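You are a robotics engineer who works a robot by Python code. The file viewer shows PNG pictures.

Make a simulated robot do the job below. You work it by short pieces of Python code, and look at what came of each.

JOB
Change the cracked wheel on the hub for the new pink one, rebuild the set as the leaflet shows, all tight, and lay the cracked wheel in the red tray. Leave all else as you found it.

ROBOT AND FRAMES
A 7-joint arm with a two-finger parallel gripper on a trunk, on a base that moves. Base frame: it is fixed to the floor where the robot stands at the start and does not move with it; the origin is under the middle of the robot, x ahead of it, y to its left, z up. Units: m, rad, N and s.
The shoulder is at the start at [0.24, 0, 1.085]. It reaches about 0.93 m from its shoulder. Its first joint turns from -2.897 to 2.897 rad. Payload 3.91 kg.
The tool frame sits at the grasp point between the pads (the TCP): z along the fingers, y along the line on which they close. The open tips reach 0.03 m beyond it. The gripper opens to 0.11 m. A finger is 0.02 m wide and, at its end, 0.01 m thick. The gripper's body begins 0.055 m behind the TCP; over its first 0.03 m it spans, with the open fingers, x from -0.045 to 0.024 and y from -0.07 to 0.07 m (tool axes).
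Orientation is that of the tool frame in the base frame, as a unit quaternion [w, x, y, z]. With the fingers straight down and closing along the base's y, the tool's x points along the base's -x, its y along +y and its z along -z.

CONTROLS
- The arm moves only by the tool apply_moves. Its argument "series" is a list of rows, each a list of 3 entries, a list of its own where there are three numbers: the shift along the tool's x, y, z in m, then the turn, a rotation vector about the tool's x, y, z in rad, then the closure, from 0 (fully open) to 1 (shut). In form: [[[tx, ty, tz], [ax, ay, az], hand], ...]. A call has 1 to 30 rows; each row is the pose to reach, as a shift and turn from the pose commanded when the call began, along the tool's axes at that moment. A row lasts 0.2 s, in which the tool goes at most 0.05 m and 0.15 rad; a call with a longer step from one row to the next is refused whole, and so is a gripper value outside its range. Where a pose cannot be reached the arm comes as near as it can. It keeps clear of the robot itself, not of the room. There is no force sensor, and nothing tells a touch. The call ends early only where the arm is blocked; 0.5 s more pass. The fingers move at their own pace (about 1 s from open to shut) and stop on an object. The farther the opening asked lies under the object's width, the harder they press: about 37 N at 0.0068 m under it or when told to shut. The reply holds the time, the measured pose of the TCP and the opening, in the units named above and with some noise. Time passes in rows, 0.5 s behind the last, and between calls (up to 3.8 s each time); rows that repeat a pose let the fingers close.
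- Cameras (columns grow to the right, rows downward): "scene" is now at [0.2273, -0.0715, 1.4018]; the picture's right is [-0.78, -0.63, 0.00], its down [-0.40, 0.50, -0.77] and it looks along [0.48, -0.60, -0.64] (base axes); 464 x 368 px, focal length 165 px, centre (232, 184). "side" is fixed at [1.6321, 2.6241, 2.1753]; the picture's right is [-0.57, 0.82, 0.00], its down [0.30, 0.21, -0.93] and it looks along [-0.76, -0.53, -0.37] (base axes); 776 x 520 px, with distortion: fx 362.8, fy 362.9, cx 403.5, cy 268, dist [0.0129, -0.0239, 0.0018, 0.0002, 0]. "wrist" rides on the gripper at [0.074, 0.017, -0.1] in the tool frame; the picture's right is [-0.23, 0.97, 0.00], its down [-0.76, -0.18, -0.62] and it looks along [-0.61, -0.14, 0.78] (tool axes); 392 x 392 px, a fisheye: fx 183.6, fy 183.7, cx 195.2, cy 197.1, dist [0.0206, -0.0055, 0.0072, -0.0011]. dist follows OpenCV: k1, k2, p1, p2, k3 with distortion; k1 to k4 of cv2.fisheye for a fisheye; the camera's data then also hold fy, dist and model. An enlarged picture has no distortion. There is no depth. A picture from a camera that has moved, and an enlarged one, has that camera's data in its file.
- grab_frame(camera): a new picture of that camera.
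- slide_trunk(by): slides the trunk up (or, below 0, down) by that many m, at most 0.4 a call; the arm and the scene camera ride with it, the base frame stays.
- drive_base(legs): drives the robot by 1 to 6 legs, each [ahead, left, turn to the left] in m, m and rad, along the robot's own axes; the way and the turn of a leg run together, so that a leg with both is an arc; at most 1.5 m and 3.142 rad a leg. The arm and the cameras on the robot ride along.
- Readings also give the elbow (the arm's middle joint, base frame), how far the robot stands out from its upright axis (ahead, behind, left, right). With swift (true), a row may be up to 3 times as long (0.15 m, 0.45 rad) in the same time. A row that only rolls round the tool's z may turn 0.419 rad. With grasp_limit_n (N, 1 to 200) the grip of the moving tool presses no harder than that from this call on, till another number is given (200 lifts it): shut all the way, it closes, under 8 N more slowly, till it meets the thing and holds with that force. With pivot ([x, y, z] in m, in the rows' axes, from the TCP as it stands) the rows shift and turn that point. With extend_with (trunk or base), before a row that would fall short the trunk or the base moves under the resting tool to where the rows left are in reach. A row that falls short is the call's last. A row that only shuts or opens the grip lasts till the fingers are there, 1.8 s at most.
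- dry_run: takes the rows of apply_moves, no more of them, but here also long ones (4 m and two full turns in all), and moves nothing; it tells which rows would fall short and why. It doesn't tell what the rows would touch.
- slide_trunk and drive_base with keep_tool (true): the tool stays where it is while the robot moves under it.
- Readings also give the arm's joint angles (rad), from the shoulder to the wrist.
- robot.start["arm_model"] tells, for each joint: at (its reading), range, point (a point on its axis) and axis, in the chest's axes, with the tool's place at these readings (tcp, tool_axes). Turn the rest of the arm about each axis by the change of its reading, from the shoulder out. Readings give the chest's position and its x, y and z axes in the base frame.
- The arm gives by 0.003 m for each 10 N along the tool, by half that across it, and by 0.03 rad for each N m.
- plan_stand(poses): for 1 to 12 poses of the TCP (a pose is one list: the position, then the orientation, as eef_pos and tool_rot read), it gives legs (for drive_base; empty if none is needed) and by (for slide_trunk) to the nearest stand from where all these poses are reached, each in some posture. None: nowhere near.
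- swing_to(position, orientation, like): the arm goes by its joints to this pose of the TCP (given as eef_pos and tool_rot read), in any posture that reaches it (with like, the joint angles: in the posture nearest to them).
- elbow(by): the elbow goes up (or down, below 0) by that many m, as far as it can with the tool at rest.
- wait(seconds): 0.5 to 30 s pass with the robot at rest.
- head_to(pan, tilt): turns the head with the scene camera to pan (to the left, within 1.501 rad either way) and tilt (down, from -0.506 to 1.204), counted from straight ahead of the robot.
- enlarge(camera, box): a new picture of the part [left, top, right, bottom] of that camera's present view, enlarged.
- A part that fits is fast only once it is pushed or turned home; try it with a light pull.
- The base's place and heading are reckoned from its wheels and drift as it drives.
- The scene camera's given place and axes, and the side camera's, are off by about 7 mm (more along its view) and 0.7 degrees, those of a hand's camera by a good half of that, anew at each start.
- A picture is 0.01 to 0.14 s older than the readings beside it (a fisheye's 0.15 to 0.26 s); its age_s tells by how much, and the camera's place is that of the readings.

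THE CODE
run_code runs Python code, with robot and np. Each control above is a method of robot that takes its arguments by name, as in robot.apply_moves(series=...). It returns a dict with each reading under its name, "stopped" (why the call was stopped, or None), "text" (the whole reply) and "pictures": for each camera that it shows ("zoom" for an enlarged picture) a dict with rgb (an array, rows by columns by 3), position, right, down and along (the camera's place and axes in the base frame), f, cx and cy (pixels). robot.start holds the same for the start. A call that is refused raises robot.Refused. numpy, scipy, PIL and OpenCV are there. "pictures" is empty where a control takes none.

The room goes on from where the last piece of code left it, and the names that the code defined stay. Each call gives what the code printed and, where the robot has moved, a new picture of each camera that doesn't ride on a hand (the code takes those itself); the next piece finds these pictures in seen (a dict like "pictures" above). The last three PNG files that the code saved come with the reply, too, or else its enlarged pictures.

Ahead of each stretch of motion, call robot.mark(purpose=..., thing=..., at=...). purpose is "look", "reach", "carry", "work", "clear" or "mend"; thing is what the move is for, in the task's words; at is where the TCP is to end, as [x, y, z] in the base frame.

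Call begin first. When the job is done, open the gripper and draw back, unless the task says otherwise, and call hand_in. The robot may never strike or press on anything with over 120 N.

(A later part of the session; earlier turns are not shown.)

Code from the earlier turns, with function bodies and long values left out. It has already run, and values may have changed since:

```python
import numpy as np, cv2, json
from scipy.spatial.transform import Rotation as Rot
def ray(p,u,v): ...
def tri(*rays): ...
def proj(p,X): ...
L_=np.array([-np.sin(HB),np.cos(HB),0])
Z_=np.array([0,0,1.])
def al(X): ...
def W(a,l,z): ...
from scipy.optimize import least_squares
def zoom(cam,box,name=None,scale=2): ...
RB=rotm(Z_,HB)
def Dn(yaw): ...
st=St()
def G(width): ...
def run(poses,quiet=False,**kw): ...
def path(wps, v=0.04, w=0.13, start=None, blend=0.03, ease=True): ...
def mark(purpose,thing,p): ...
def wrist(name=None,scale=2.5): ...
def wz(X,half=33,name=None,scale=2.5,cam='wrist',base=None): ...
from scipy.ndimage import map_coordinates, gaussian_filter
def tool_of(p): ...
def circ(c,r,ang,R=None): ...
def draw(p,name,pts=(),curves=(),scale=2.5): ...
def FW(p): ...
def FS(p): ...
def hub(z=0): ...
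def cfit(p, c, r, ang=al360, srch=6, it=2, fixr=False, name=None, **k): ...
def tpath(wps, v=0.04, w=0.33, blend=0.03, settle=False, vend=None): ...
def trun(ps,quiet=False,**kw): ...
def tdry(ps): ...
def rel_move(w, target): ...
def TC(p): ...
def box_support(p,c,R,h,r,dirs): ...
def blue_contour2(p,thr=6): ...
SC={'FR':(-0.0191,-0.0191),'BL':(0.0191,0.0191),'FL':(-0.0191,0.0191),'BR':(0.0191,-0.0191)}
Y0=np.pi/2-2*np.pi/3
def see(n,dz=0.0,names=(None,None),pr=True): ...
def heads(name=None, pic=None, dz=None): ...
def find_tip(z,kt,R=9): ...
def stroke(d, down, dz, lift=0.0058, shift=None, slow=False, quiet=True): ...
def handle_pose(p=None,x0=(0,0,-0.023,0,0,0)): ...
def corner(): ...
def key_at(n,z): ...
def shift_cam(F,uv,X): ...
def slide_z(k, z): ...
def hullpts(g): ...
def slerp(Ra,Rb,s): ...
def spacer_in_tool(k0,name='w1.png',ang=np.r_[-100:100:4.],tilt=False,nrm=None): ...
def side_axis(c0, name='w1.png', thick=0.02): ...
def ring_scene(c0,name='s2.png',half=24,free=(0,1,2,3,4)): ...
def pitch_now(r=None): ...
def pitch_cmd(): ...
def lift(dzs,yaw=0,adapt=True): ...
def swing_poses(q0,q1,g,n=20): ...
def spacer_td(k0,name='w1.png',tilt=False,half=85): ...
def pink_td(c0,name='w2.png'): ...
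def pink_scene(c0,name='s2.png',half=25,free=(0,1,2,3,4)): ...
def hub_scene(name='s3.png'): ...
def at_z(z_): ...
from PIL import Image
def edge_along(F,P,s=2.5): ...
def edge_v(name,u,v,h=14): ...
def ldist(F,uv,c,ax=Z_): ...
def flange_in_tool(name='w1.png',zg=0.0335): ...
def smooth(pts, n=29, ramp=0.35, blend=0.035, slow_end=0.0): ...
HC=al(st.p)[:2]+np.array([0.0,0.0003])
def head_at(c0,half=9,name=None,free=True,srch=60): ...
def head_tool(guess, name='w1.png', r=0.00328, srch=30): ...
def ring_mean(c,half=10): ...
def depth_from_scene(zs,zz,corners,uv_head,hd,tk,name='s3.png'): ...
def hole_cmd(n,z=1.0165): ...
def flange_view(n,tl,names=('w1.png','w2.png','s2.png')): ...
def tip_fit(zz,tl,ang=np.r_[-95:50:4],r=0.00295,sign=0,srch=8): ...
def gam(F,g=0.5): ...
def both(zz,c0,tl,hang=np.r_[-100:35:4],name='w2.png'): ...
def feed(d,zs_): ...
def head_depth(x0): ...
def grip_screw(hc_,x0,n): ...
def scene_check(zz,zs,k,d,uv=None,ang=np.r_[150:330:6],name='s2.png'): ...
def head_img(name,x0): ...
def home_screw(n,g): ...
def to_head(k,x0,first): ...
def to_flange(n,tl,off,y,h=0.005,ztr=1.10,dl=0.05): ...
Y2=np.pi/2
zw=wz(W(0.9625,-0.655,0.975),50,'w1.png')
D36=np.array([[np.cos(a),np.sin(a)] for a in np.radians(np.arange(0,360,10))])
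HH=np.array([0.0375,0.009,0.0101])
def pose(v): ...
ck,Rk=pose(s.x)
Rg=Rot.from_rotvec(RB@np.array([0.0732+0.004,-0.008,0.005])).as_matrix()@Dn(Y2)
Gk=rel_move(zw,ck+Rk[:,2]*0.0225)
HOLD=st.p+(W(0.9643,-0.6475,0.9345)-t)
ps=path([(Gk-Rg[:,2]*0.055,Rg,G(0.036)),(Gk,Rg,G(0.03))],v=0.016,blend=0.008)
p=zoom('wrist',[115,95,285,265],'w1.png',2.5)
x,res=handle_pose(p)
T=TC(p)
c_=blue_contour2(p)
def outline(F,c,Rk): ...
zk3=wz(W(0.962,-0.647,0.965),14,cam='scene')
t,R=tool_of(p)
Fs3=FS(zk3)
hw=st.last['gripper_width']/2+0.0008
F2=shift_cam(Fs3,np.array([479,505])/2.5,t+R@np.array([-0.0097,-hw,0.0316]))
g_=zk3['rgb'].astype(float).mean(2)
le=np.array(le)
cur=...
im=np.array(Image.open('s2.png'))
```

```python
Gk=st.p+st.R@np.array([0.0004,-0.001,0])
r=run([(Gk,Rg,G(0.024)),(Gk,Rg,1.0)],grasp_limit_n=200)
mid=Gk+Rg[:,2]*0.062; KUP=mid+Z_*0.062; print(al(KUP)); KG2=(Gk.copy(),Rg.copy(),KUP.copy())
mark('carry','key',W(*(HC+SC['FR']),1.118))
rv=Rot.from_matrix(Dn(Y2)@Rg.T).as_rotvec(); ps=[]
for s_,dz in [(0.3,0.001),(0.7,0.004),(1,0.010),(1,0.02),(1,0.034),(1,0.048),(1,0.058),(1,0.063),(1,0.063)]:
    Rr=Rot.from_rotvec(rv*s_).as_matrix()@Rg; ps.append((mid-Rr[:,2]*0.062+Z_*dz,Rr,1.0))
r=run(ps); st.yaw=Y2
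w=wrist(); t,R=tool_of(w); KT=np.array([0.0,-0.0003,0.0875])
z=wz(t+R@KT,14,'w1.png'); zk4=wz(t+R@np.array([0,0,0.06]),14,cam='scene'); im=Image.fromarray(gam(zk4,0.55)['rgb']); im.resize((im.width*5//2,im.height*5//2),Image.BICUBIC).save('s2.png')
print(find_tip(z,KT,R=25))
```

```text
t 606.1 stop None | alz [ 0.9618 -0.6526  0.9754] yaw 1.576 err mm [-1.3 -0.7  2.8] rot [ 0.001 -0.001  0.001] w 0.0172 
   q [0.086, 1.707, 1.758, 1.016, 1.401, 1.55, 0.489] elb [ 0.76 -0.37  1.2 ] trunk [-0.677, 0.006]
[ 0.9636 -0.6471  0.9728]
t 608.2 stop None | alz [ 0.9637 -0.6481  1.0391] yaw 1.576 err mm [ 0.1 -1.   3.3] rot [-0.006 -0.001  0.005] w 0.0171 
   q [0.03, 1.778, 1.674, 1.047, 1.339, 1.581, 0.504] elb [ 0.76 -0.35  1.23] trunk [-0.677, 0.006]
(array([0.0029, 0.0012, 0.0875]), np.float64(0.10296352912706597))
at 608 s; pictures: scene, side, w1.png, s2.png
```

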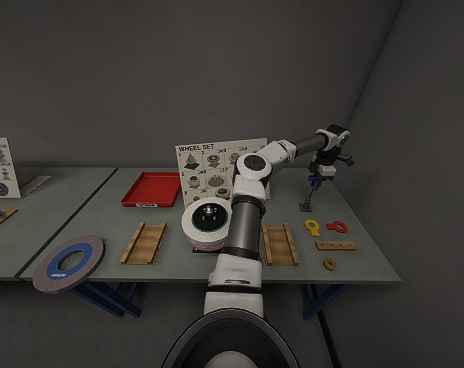

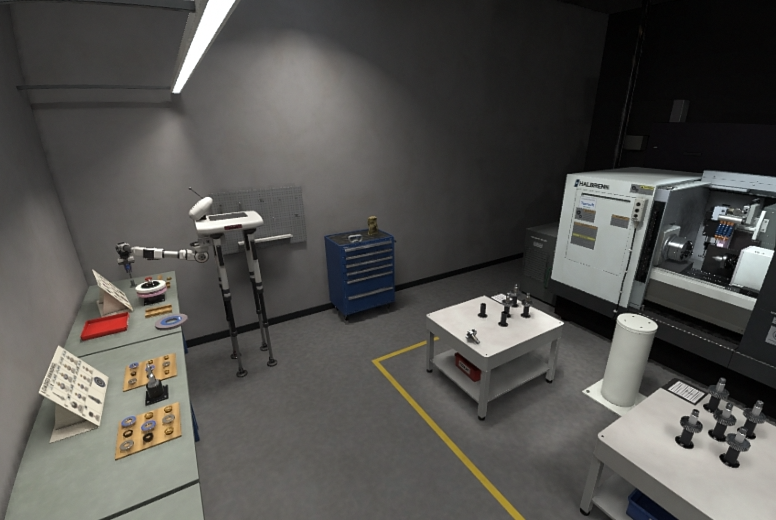

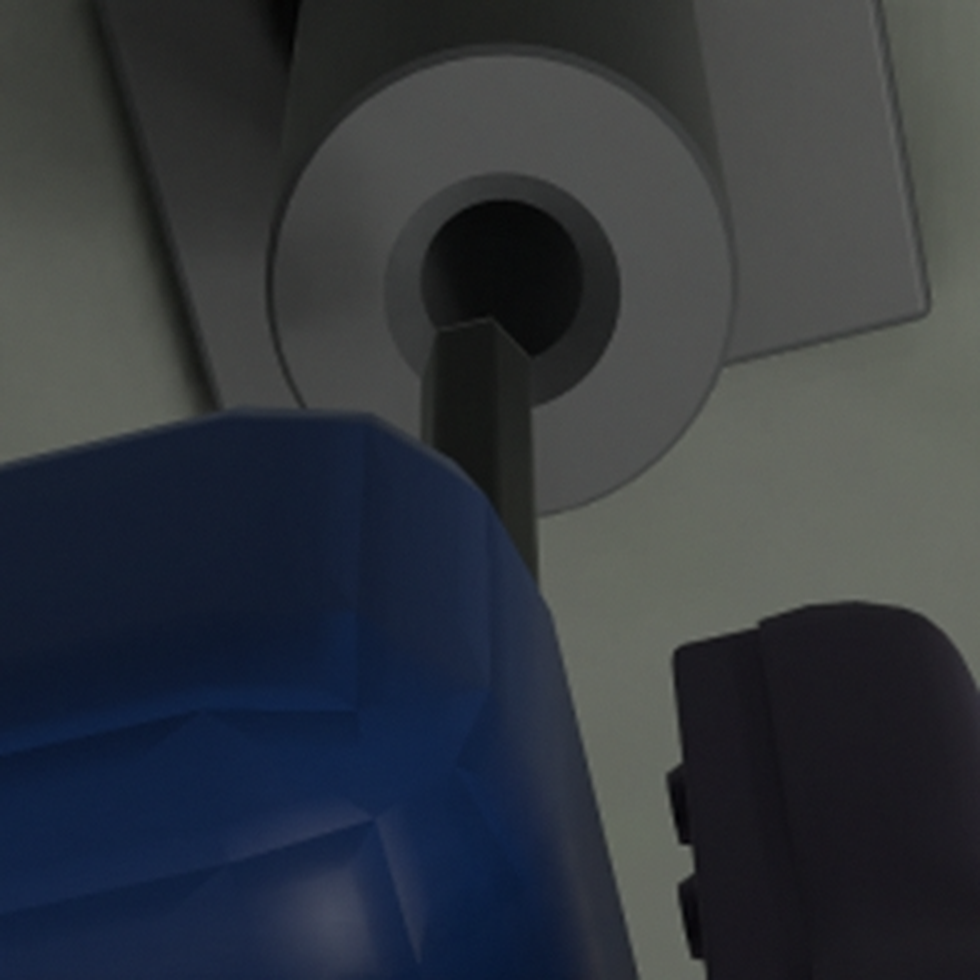

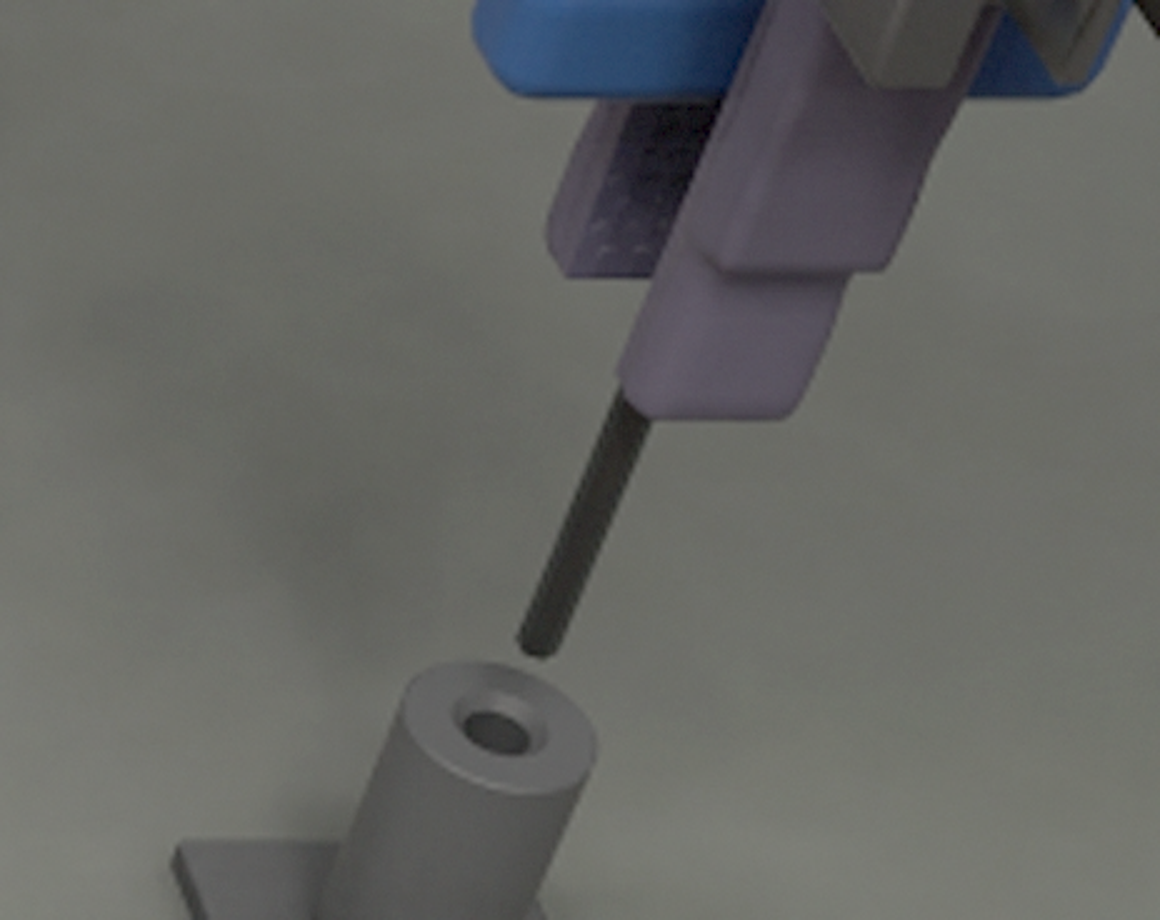

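```python
T=TC(z); V=np.array([[0.00289*np.cos(a),0.00289*np.sin(a),0] for a in np.radians([-30,30,90])]); px=np.array([[438,331],[492,318],[530,356]])/2.5
def tip_from_px(T,px,zt): return least_squares(lambda v:(proj(T,np.r_[v,zt]+V)-px).ravel(),[0,0],x_scale=1e-3)
s=tip_from_px(T,px,0.0875); kk=np.r_[s.x,0.0875]; print(kk,np.round(s.fun*2.5,1))
hw=st.last['gripper_width']/2+0.0008
F2=shift_cam(FS(zk4),np.array([567,277])/2.5,t+R@np.array([-0.0097,-hw,0.0316]))
o=FW(z)['position']; dd=t+R@kk-o; X,e=tri((o,dd/np.linalg.norm(dd)),ray(F2,539/2.5,644/2.5)); KT=R.T@(X-t); print('KT',KT,e)
print('near corner',proj(F2,t+R@np.array([-0.0097,hw,0.0316]))*2.5)
a=cfit(FW(z),W(*al(t)[:2],0.936),0.0062,ang=np.arange(-170,60,5),srch=25,it=3,name='w2.png'); print(al(a[0]),a[1:])
Xh,e=tri((o,(a[0]-o)/np.linalg.norm(a[0]-o)),ray(F2,499/2.5,725/2.5)); print('holder mouth',al(Xh),e,'rel tip',al(Xh-X)); HOLD2=st.p+Xh-t; print(al(HOLD2))
C0=corner()[0]; print(C0)
```

```text
[ 0.001  -0.      0.0875] [-1.8 -0.9  0.2 -1.3  1.5  2.3]
KT [0.0002 0.0001 0.0905] [0.00046647476438372524, 0.00046647476438365905]
near corner [[618.4877 371.009 ]]
[ 0.9612 -0.648   0.936 ] (np.float64(0.005387028864385874), 6.627568097566233e-05, 29)
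holder mouth [ 0.9613 -0.6478  0.9354] [6.610467368864976e-05, 6.610467368862522e-05] rel tip [-0.0019  0.0015 -0.0146]
[ 0.9618 -0.6462  0.9306]
[-227.0847 -170.625   -57.6629  105.0054]
at 608 s; pictures: w2.png
```

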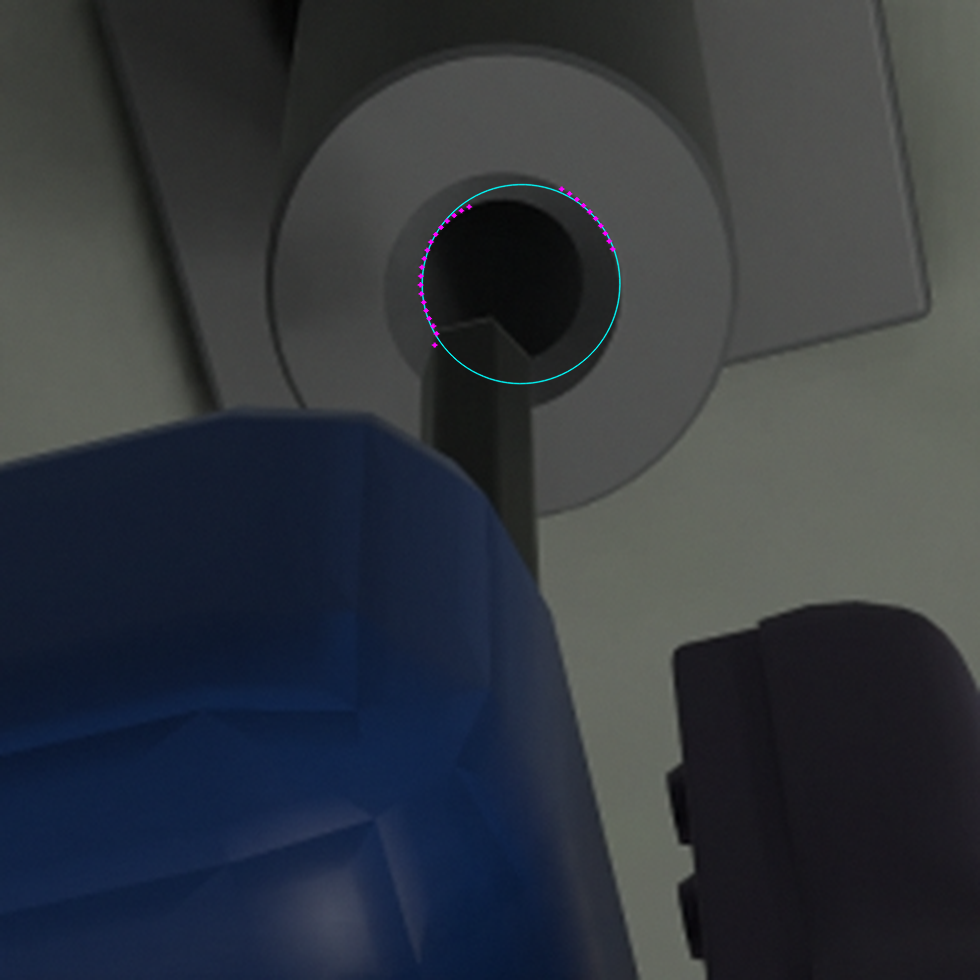

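```python
KT=slide_z(kk,0.0903); ZK=1.1137; HOLD2=W(0.9628,-0.6463,0.9306); print(KT)
FRc=np.array([0.7803,-0.2378]); YS=4.61
hov=key_at('FR',ZK+0.0039+0.0035)
mark('carry','key',hov)
ps=tpath([(W(0.94,-0.62,1.085),2.0,1.0),(W(0.83,-0.42,1.14),3.45,1.0),(hov+W(0,-0.03,0.02),4.35,1.0),(hov+Z_*0.014,4.52,1.0),(hov,YS,1.0,0.008)],blend=0.02,settle=True,w=0.145)
print(len(ps)); tdry(ps); r=trun(ps+[ps[-1]])
def hex_angle(z,c,name=None):
    # direction of the socket's corners (bench frame, mod 60 deg), from the dark hexagon in the head
    F=FW(z); img=gaussian_filter(np.log(F['rgb'].astype(float).mean(2)+10),0.8); cam=al(np.array(F['position'])-c); a0=np.arctan2(cam[1],cam[0]); best=[]
    phis=np.radians(np.arange(0,60,1.0)); cc_=c-Z_*0.0007
    for ph in phis:
        sc=0
        for j in range(6):
            m=ph+np.pi/6+j*np.pi/3; nrm=W(np.cos(m),np.sin(m),0); tg=W(-np.sin(m),np.cos(m),0)
            P=np.array([cc_+nrm*0.00255+tg*s_ for s_ in np.linspace(-0.0012,0.0012,7)])
            q1=proj(F,P+nrm*0.00013); q0=proj(F,P-nrm*0.00013)
            sc+=abs(np.mean(map_coordinates(img,[q1[:,1]-.5,q1[:,0]-.5],order=1)-map_coordinates(img,[q0[:,1]-.5,q0[:,0]-.5],order=1)))
        best.append(sc)
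    ph=phis[int(np.argmax(best))]
    return np.degrees(ph),np.array([cc_+W(np.cos(ph+j*np.pi/3),np.sin(ph+j*np.pi/3),0)*0.00294 for j in range(7)])
def look(n,dz,name='w1.png'):
    e,em,z,w=see(n,dz); t,R=tool_of(w); c=t+R@KT+e; z=wz(c+Z_*0.001,8); ph,hx=hex_angle(z,c)
    draw(gam(FW(z),0.6),name,curves=[circ(c,0.00328,np.linspace(0,6.29,60)),hx,circ(t+R@KT,0.00289,np.pi/2+np.arange(7)*np.pi/3,R)])
    dy=(ph-90-np.degrees(st.yaw)+30)%60-30; print('corner at %.0f deg: turn by %.1f deg'%(ph,dy),'slip',(corner()[0]-C0).round(1)); return e,np.radians(dy)
e,dy=look('FR',0.0039)
print(heads('s2.png'))
```

```text
[-0.     -0.0002  0.0903]
26
every row is in reach
t 613.7 stop None | alz [ 0.7813 -0.2381  1.1238] yaw -1.675 err mm [ 1.  -0.3  2.7] rot [-0.005 -0.004 -0.002] w 0.0171 
   q [-1.332, 1.953, 1.297, 2.112, 1.105, 1.588, -2.302] elb [0.52 0.01 1.3 ] trunk [-0.677, 0.006]
FR socket-tip mm [-1.12 -1.36 -4.3 ] model [-1.89 -1.67 -4.3 ] rise? 2.5 fit 0.06/33 white [ 0.7979 -0.2196  1.0097] tool-cmd [0.4 1.1 2.9] tilt [-0.0036 -0.0031 -0.0007]
corner at 53 deg: turn by -1.1 deg slip [ 0.5 -0.2 -0.6 -3. ]
{'FR': (np.float64(3.6), 95), 'BL': (np.float64(3.95), 67), 'FL': (np.float64(3.75), 90), 'BR': (np.float64(3.7), 57)}
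at 614 s; pictures: scene, side, w1.png, s2.png
```

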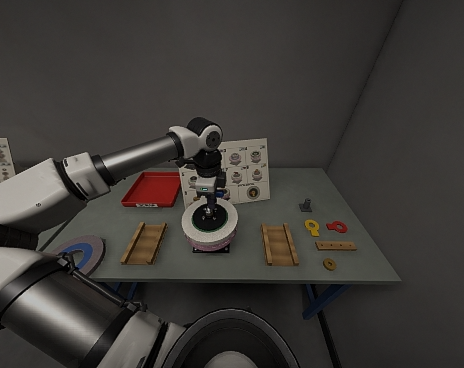

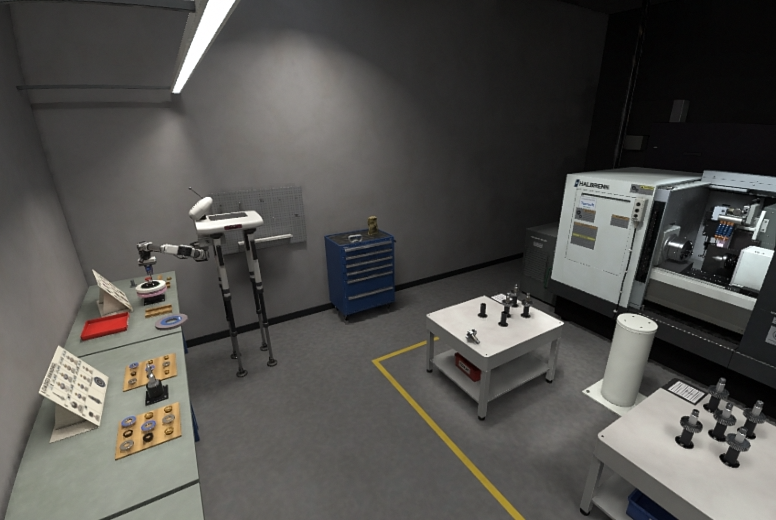

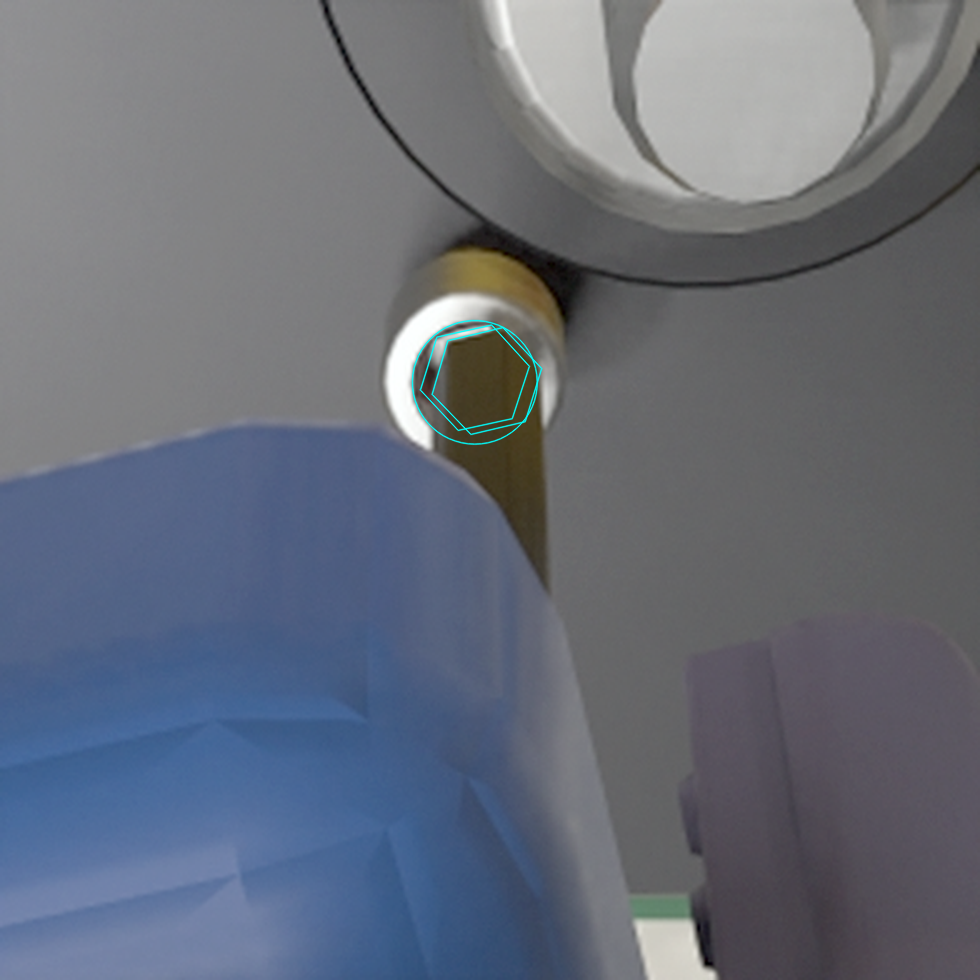

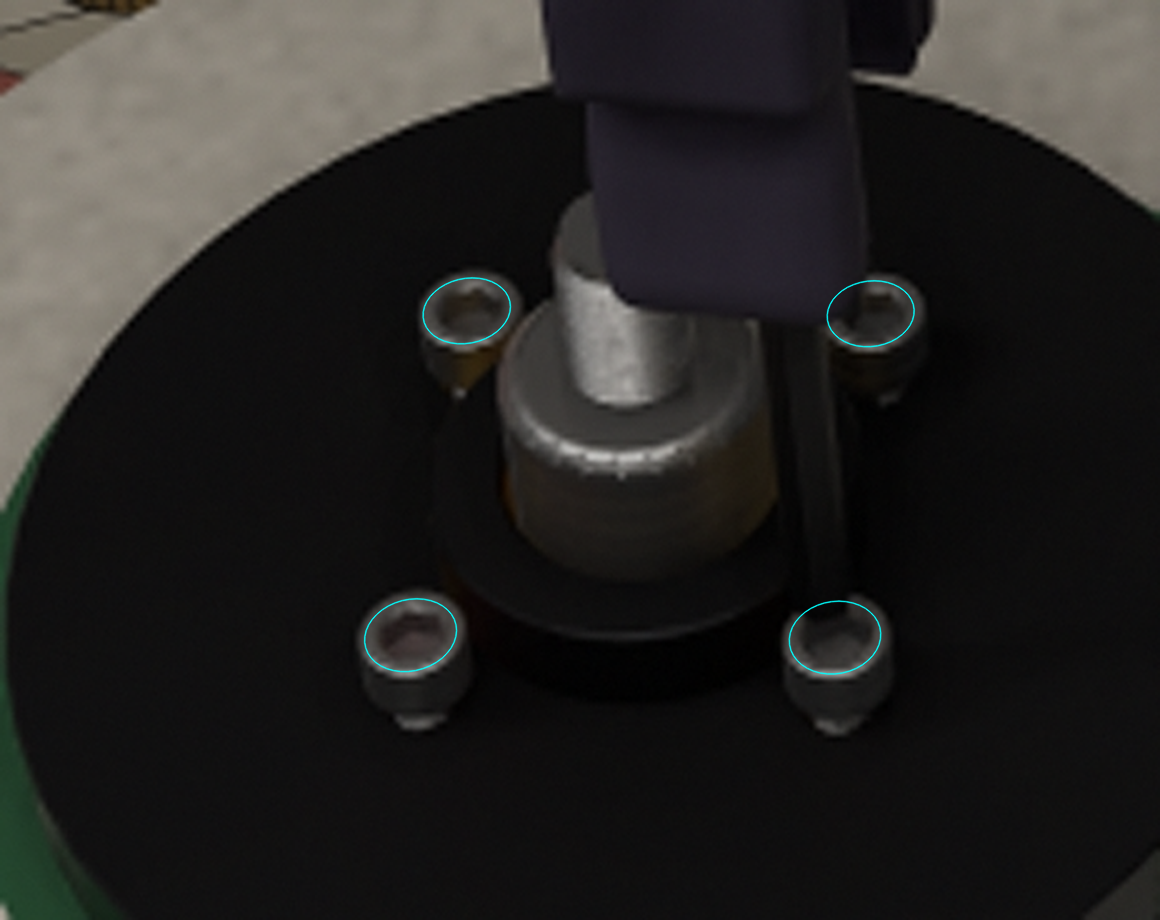

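```python
mark('work','socket screw',st.p+e-Z_*0.003)
g=st.p+W(-0.0013,-0.0011,-0.0043); y=st.yaw
r=trun([(g+Z_*0.0022,y,1.0),(g+Z_*0.0003,y,1.0),(g-Z_*0.0018,y,1.0),(g-Z_*0.003,y,1.0),(g-Z_*0.003,y,1.0)])
e,dy=look('FR',0.0039)
def scene_heads(name='s2.png',g_=0.5):
    z=wz(hub(1.03),9,cam='scene'); im=Image.fromarray(gam(z,g_)['rgb']); im.resize((im.width*5//2,im.height*5//2),Image.BICUBIC).save(name); return z
zs=scene_heads()
```

```text
t 614.8 stop None | alz [ 0.7777 -0.2392  1.1197] yaw -1.675 err mm [-1.3 -0.3  5.9] rot [-0.003 -0.008 -0.002] w 0.0171 
   q [-1.335, 1.951, 1.3, 2.128, 1.11, 1.58, -2.309] elb [0.51 0.01 1.31] trunk [-0.677, 0.006]
FR socket-tip mm [ 1.34  0.33 -1.19] model [ 0.66  0.03 -1.19] rise? 2.7 fit 0.02/33 white [ 0.7992 -0.2212  1.0092] tool-cmd [ 0.1 -1.2  6.6] tilt [-0.0031 -0.0066 -0.0002]
corner at 54 deg: turn by -0.1 deg slip [ 0.7 -0.5 -0.3 -2.7]
at 615 s; pictures: scene, side, w1.png, s2.png
```

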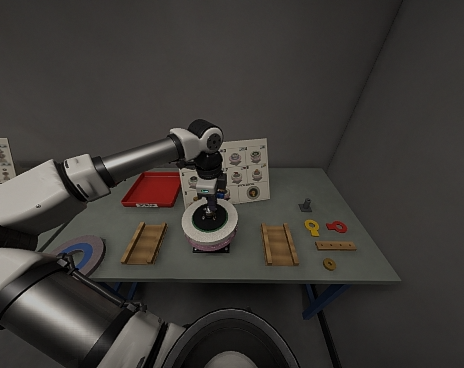

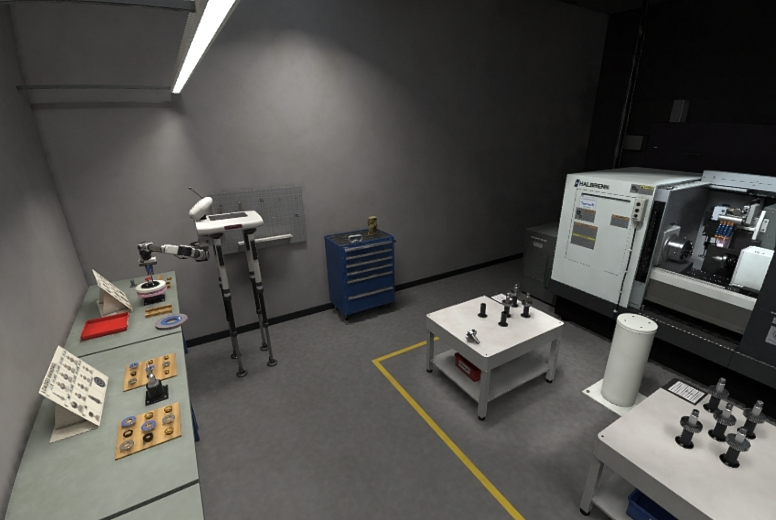

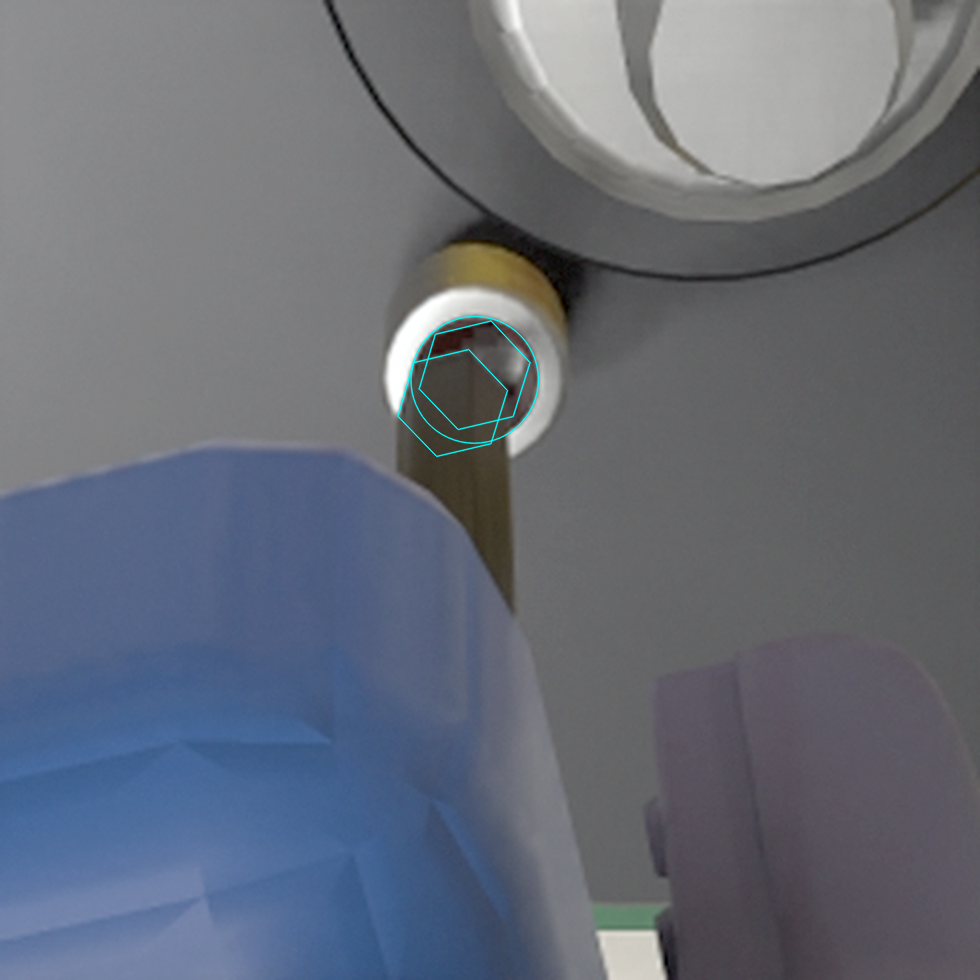

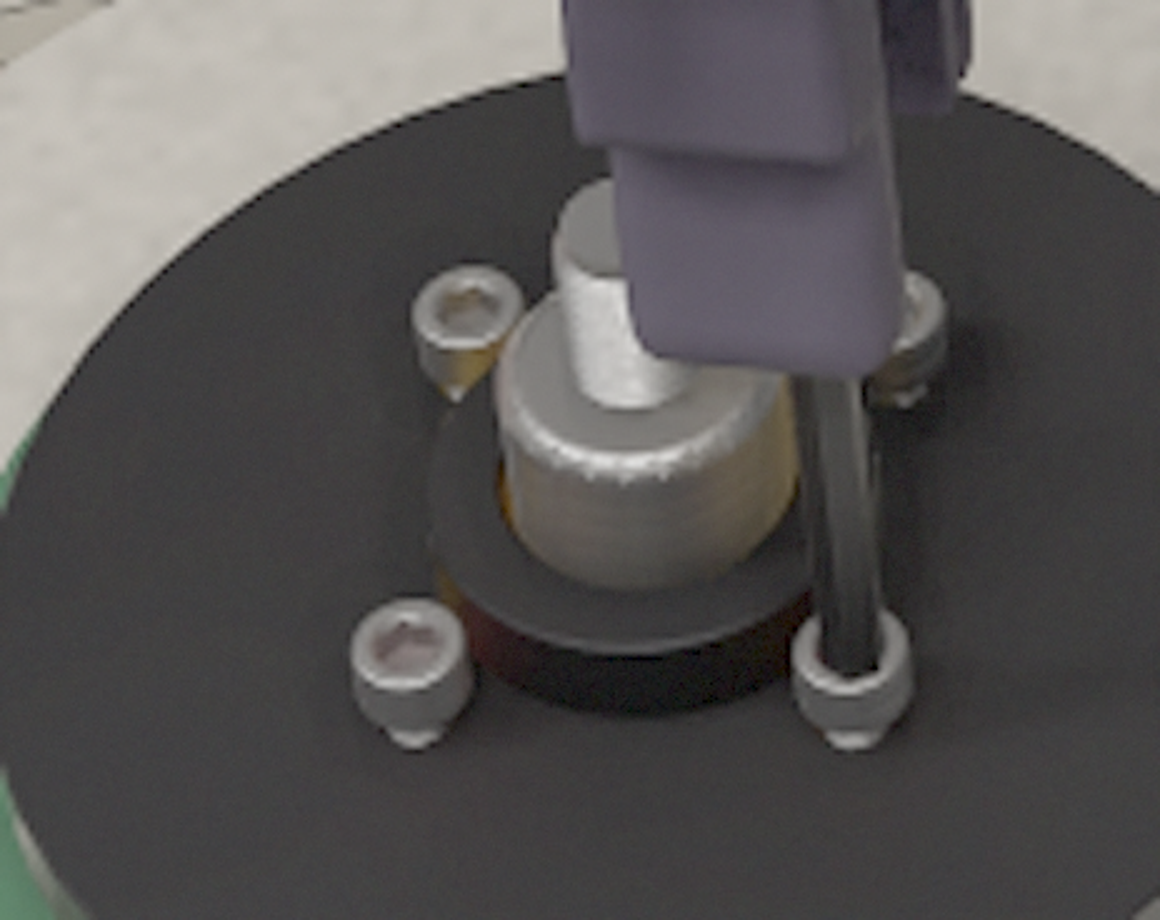

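```python
mark('mend','socket screw',st.p+W(0.001,0.0005,0))
KT=slide_z(kk,0.0912); ZK=1.1137+0.0009
g=st.p+W(0.0009,0.0005,0.0055)
r=trun([(st.p+Z_*0.004,y,1.0),(g,y,1.0),(g,y,1.0),(g,y,1.0)])
e,dy=look('FR',0.0039)
zs=scene_heads()
```

```text
t 615.7 stop None | alz [ 0.779  -0.2389  1.1217] yaw -1.675 err mm [-0.9 -0.5  2.4] rot [-0.004 -0.002 -0.002] w 0.0171 
   q [-1.333, 1.953, 1.3, 2.122, 1.107, 1.581, -2.307] elb [0.52 0.01 1.3 ] trunk [-0.677, 0.006]
FR socket-tip mm [ 0.73  0.72 -1.15] model [ 0.    0.41 -1.15] rise? 2.6 fit 0.01/34 white [ 0.7988 -0.2212  1.0084] tool-cmd [-0.1 -1.6  1.2] tilt [-0.0045 -0.0027 -0.0002]
corner at 8 deg: turn by 13.9 deg slip [ 0.4 -0.2 -0.7 -2.8]
at 616 s; pictures: scene, side, w1.png, s2.png
```

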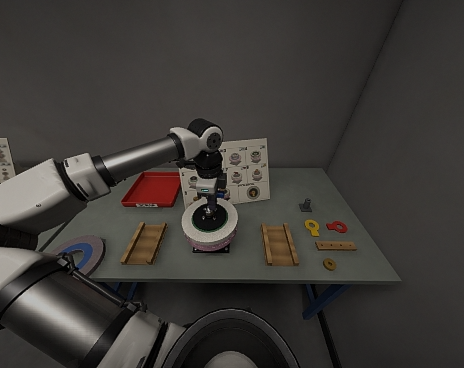

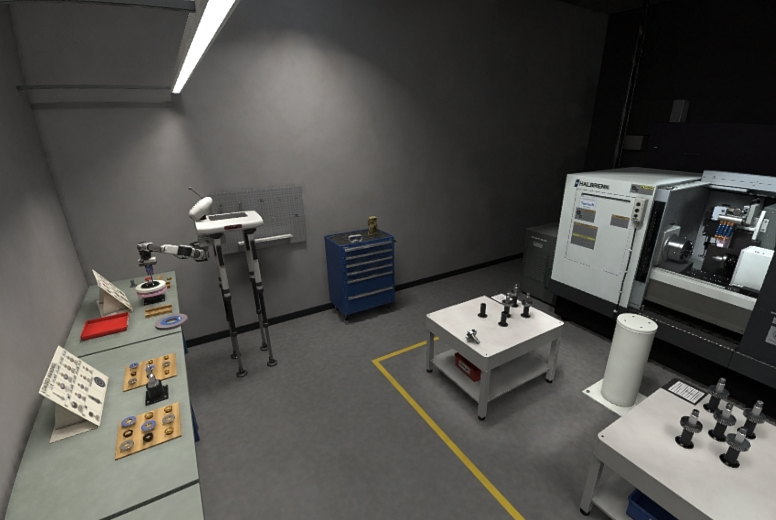

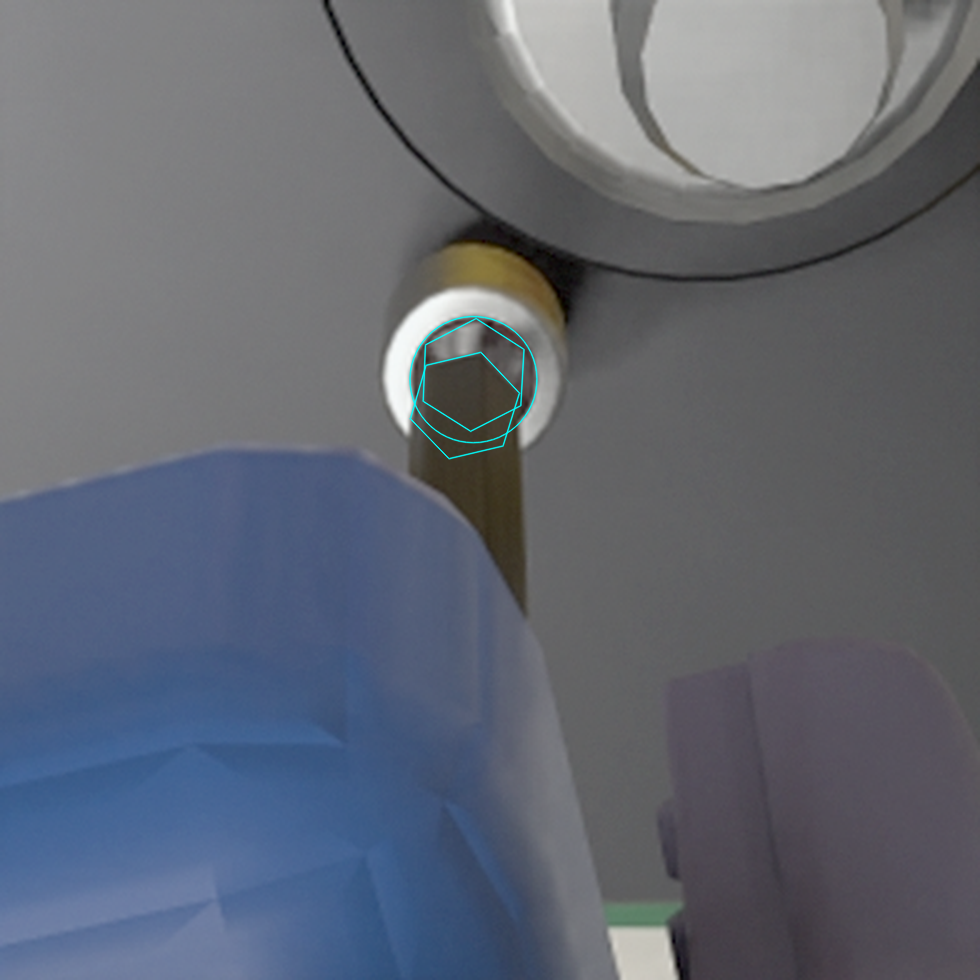

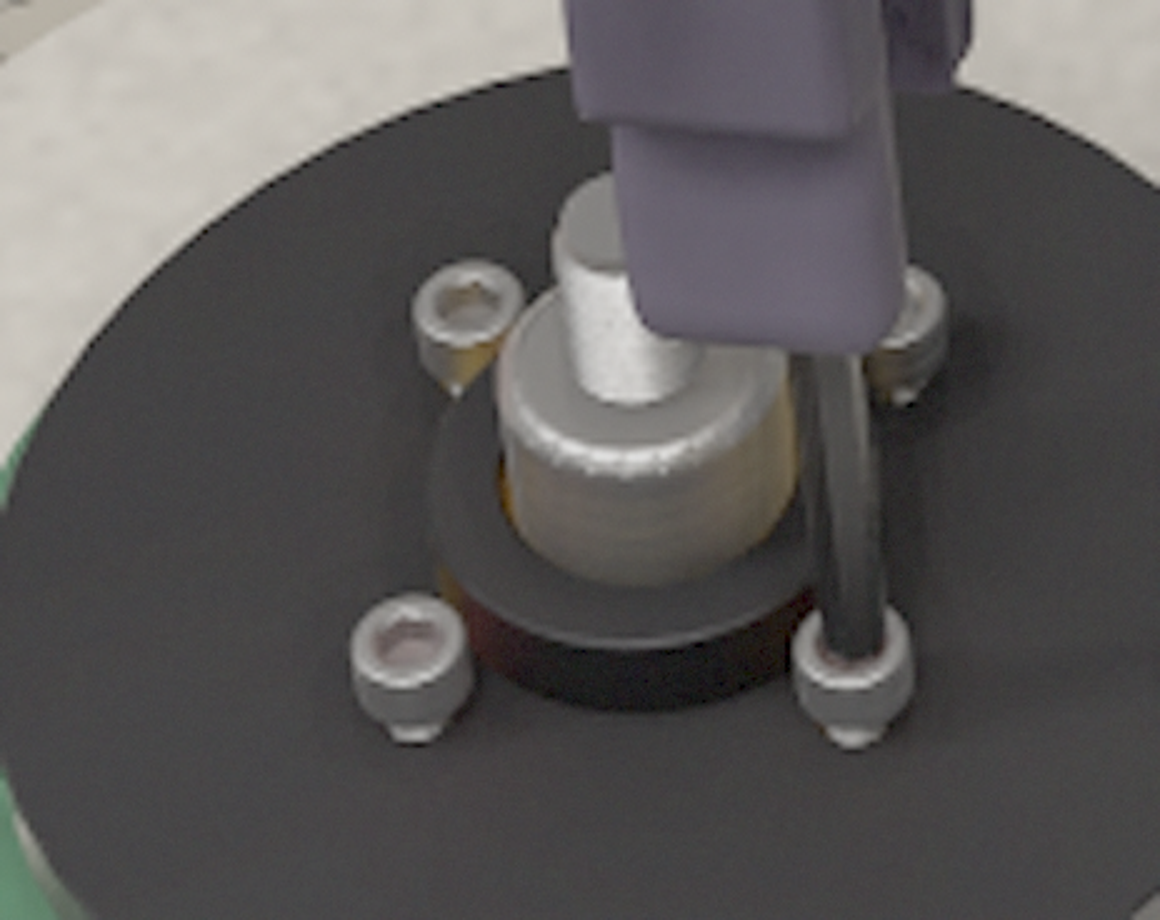

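```python
KT=slide_z(kk,0.090); ZK=1.1134
mark('work','socket screw',st.p+W(0.0006,0.0004,-0.0054))
g=st.p+W(0.0006,0.0004,-0.0024)
r=trun([(g+Z_*0.002,y,1.0),(g+Z_*0.0005,y,1.0),(g-Z_*0.0015,y,1.0),(g-Z_*0.003,y,1.0),(g-Z_*0.003,y,1.0)])
e,dy=look('FR',0.0039)
zs=scene_heads()
```

```text
t 616.9 stop None | alz [ 0.7802 -0.2374  1.1166] yaw -1.675 err mm [-0.3  0.6  2.7] rot [-0.007 -0.002 -0.002] w 0.0171 
   q [-1.333, 1.948, 1.311, 2.124, 1.114, 1.576, -2.306] elb [0.52 0.01 1.3 ] trunk [-0.677, 0.006]
FR socket-tip mm [-0.19 -0.44 -0.42] model [-0.87 -0.59 -0.42] rise? 3.0 fit 0.01/34 white [ 0.7992 -0.2197  1.007 ] tool-cmd [0.3 0.1 3.2] tilt [-0.0049 -0.0044  0.0005]
corner at 56 deg: turn by 1.9 deg slip [ 0.5 -0.2 -0.7 -3. ]
at 617 s; pictures: scene, side, w1.png, s2.png
```

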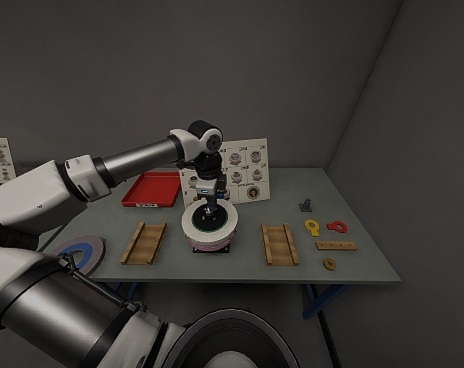

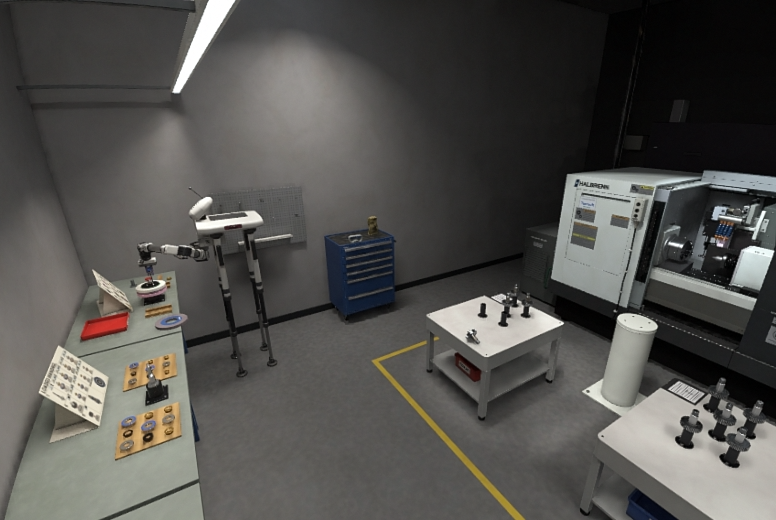

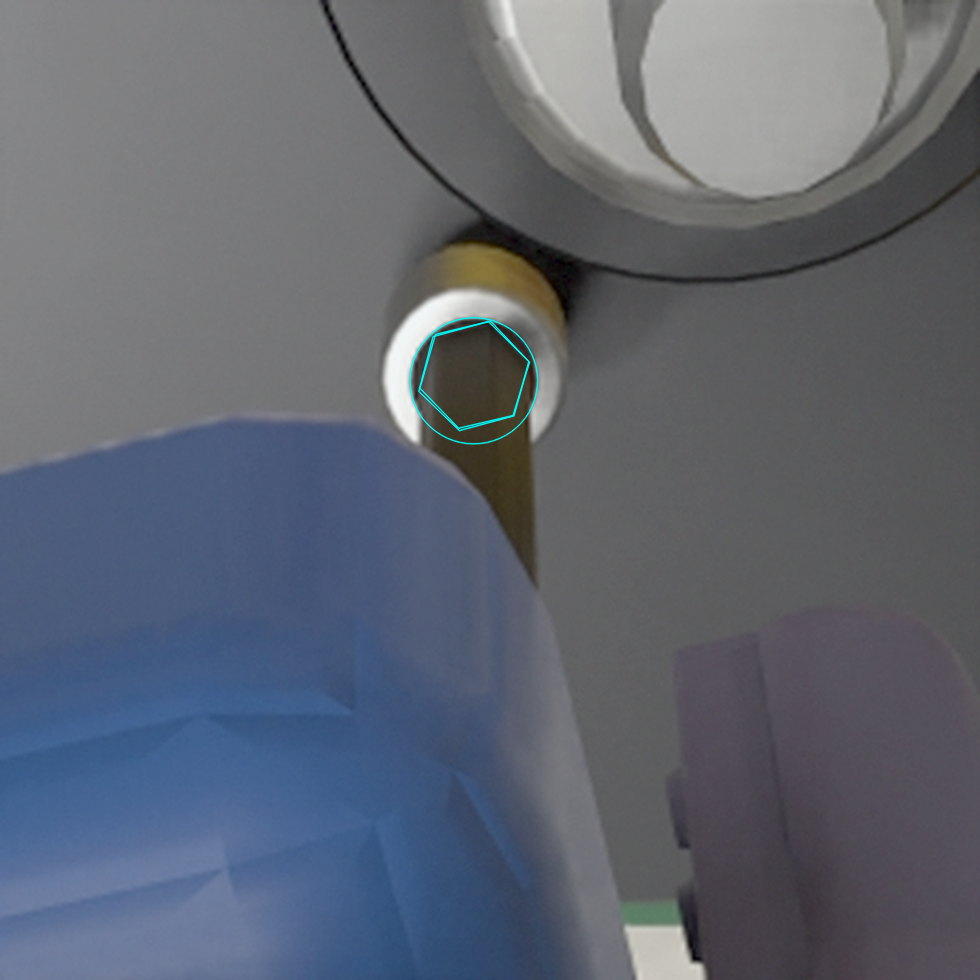

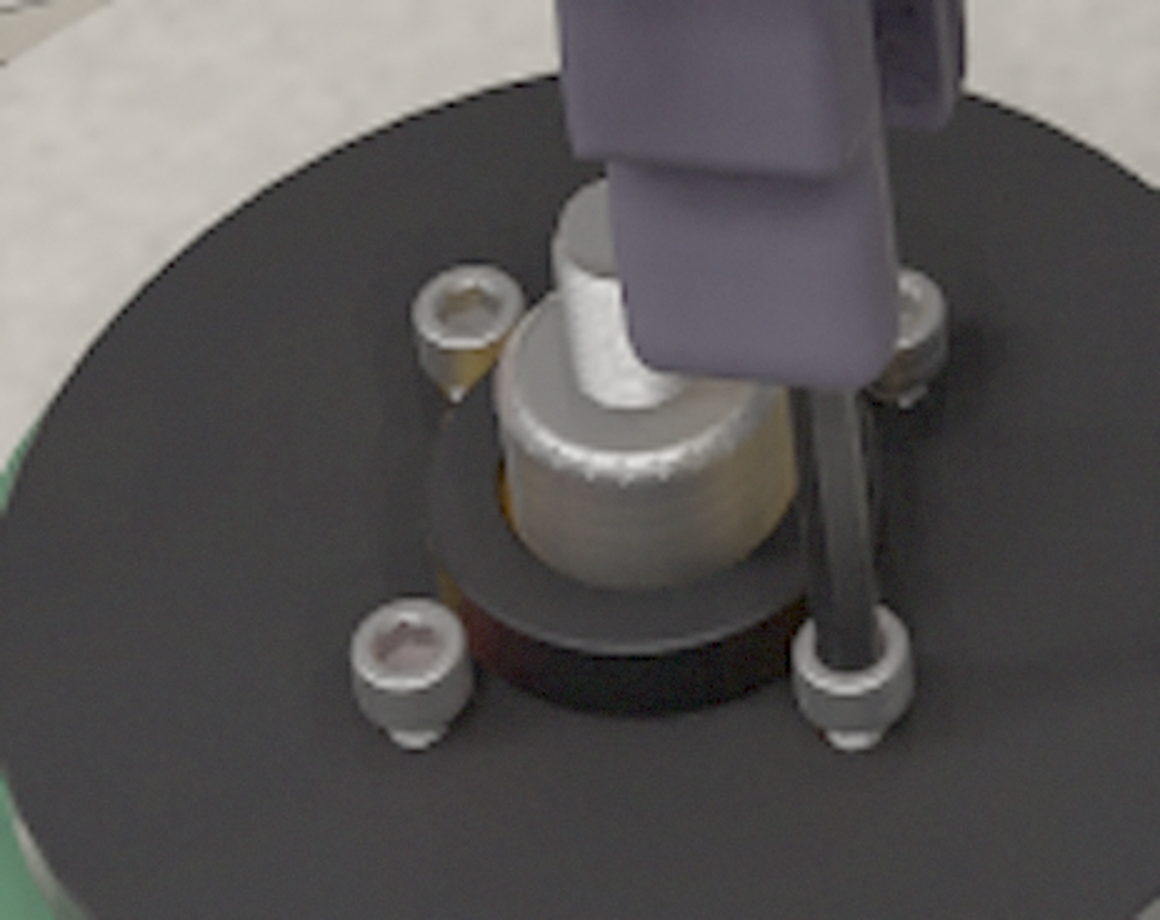

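```python
def ring_px(z,c0,r_in=0.0029,r_out=0.0054):
    # centre of a head's bright top ring in the scene picture, by its near half and sides
    p=FS(z); img=gaussian_filter(p['rgb'].astype(float).mean(2),1.5); a=np.radians(np.arange(75,306,6))
    def ring(c,r): q=proj(p,circ(c,r,a)); return map_coordinates(img,[q[:,1]-.5,q[:,0]-.5],order=1)
    def sc(v): c=c0+Z_*v[0]+L_*v[1]; return -np.mean(2*ring(c,0.0041)-ring(c,0.0027)-ring(c,0.0056))
    best=min(((sc((h,dl)),h,dl) for h in np.arange(-0.002,0.006,0.0002) for dl in (-0.0006,0,0.0006)))
    from scipy.optimize import minimize
    s=minimize(lambda v:sc(v*1e-3),np.array(best[1:])*1e3,method='Nelder-Mead',options=dict(xatol=0.005,fatol=1e-3)); return s.x,-s.fun
def rises(name=None):
    z=wz(hub(1.03),9,cam='scene'); p=FS(z); z0=wz(hub(1.01),30,cam='scene'); F0=FS(z0)
    ref=cfit(F0,W(0.8013,-0.218,1.0087),0.066,np.r_[60:300:4.],srch=5,it=3,fixr=True,sign=1)[0]
    out={}; cur=[]
    for n in SC:
        c0=W(*(al(ref)[:2]+SC[n]),1.0087+0.016); v,s_=ring_px(z,c0); out[n]=(round(float(v[0]),2),round(float(v[1]),2),int(s_)); cur.append(circ(c0+Z_*v[0]*1e-3+L_*v[1]*1e-3,0.0041,np.linspace(0,6.29,40)))
    if name: draw(gam(p,0.6),name,[],cur,scale=2.5)
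    return out
print(rises(), rises())
r=stroke(Y0-st.yaw,0.0007,-0.0008,slow=True,quiet=False)
print(rises('s2.png'),(corner()[0]-C0).round(1))
e,dy=look('FR',0.0031)
```

```text
{'FR': (3.52, 0.12, 118), 'BL': (3.76, 0.0, 79), 'FL': (3.67, 0.14, 101), 'BR': (3.42, 0.2, 27)} {'FR': (3.52, 0.12, 118), 'BL': (3.76, 0.0, 79), 'FL': (3.67, 0.14, 101), 'BR': (3.43, 0.18, 27)}
t 620.8 stop None | alz [ 0.7808 -0.2382  1.1151] yaw -0.524 err mm [ 0.3 -0.2  2.7] rot [-0.004 -0.006 -0.   ] w 0.0171 
   q [-1.265, 1.749, 1.208, 2.124, 1.225, 1.77, 2.745] elb [0.54 0.02 1.24] trunk [-0.677, 0.006]
{'FR': (2.94, 0.21, 142), 'BL': (4.02, 0.1, 93), 'FL': (3.92, 0.2, 116), 'BR': (4.49, 1.25, 16)} [ 1.1  0.  -0.5 -1.6]
FR socket-tip mm [ 0.3  -0.28  2.09] model [ 0.48 -1.05  2.09] rise? 1.5 fit 0.01/34 white [ 0.8009 -0.2197  1.0087] tool-cmd [0.4 0.8 3.1] tilt [-0.0046 -0.0065 -0.0014]
corner at 3 deg: turn by 3.0 deg slip [ 0.8  0.  -0.4 -1.6]
at 621 s; pictures: scene, side, s2.png, w1.png
```

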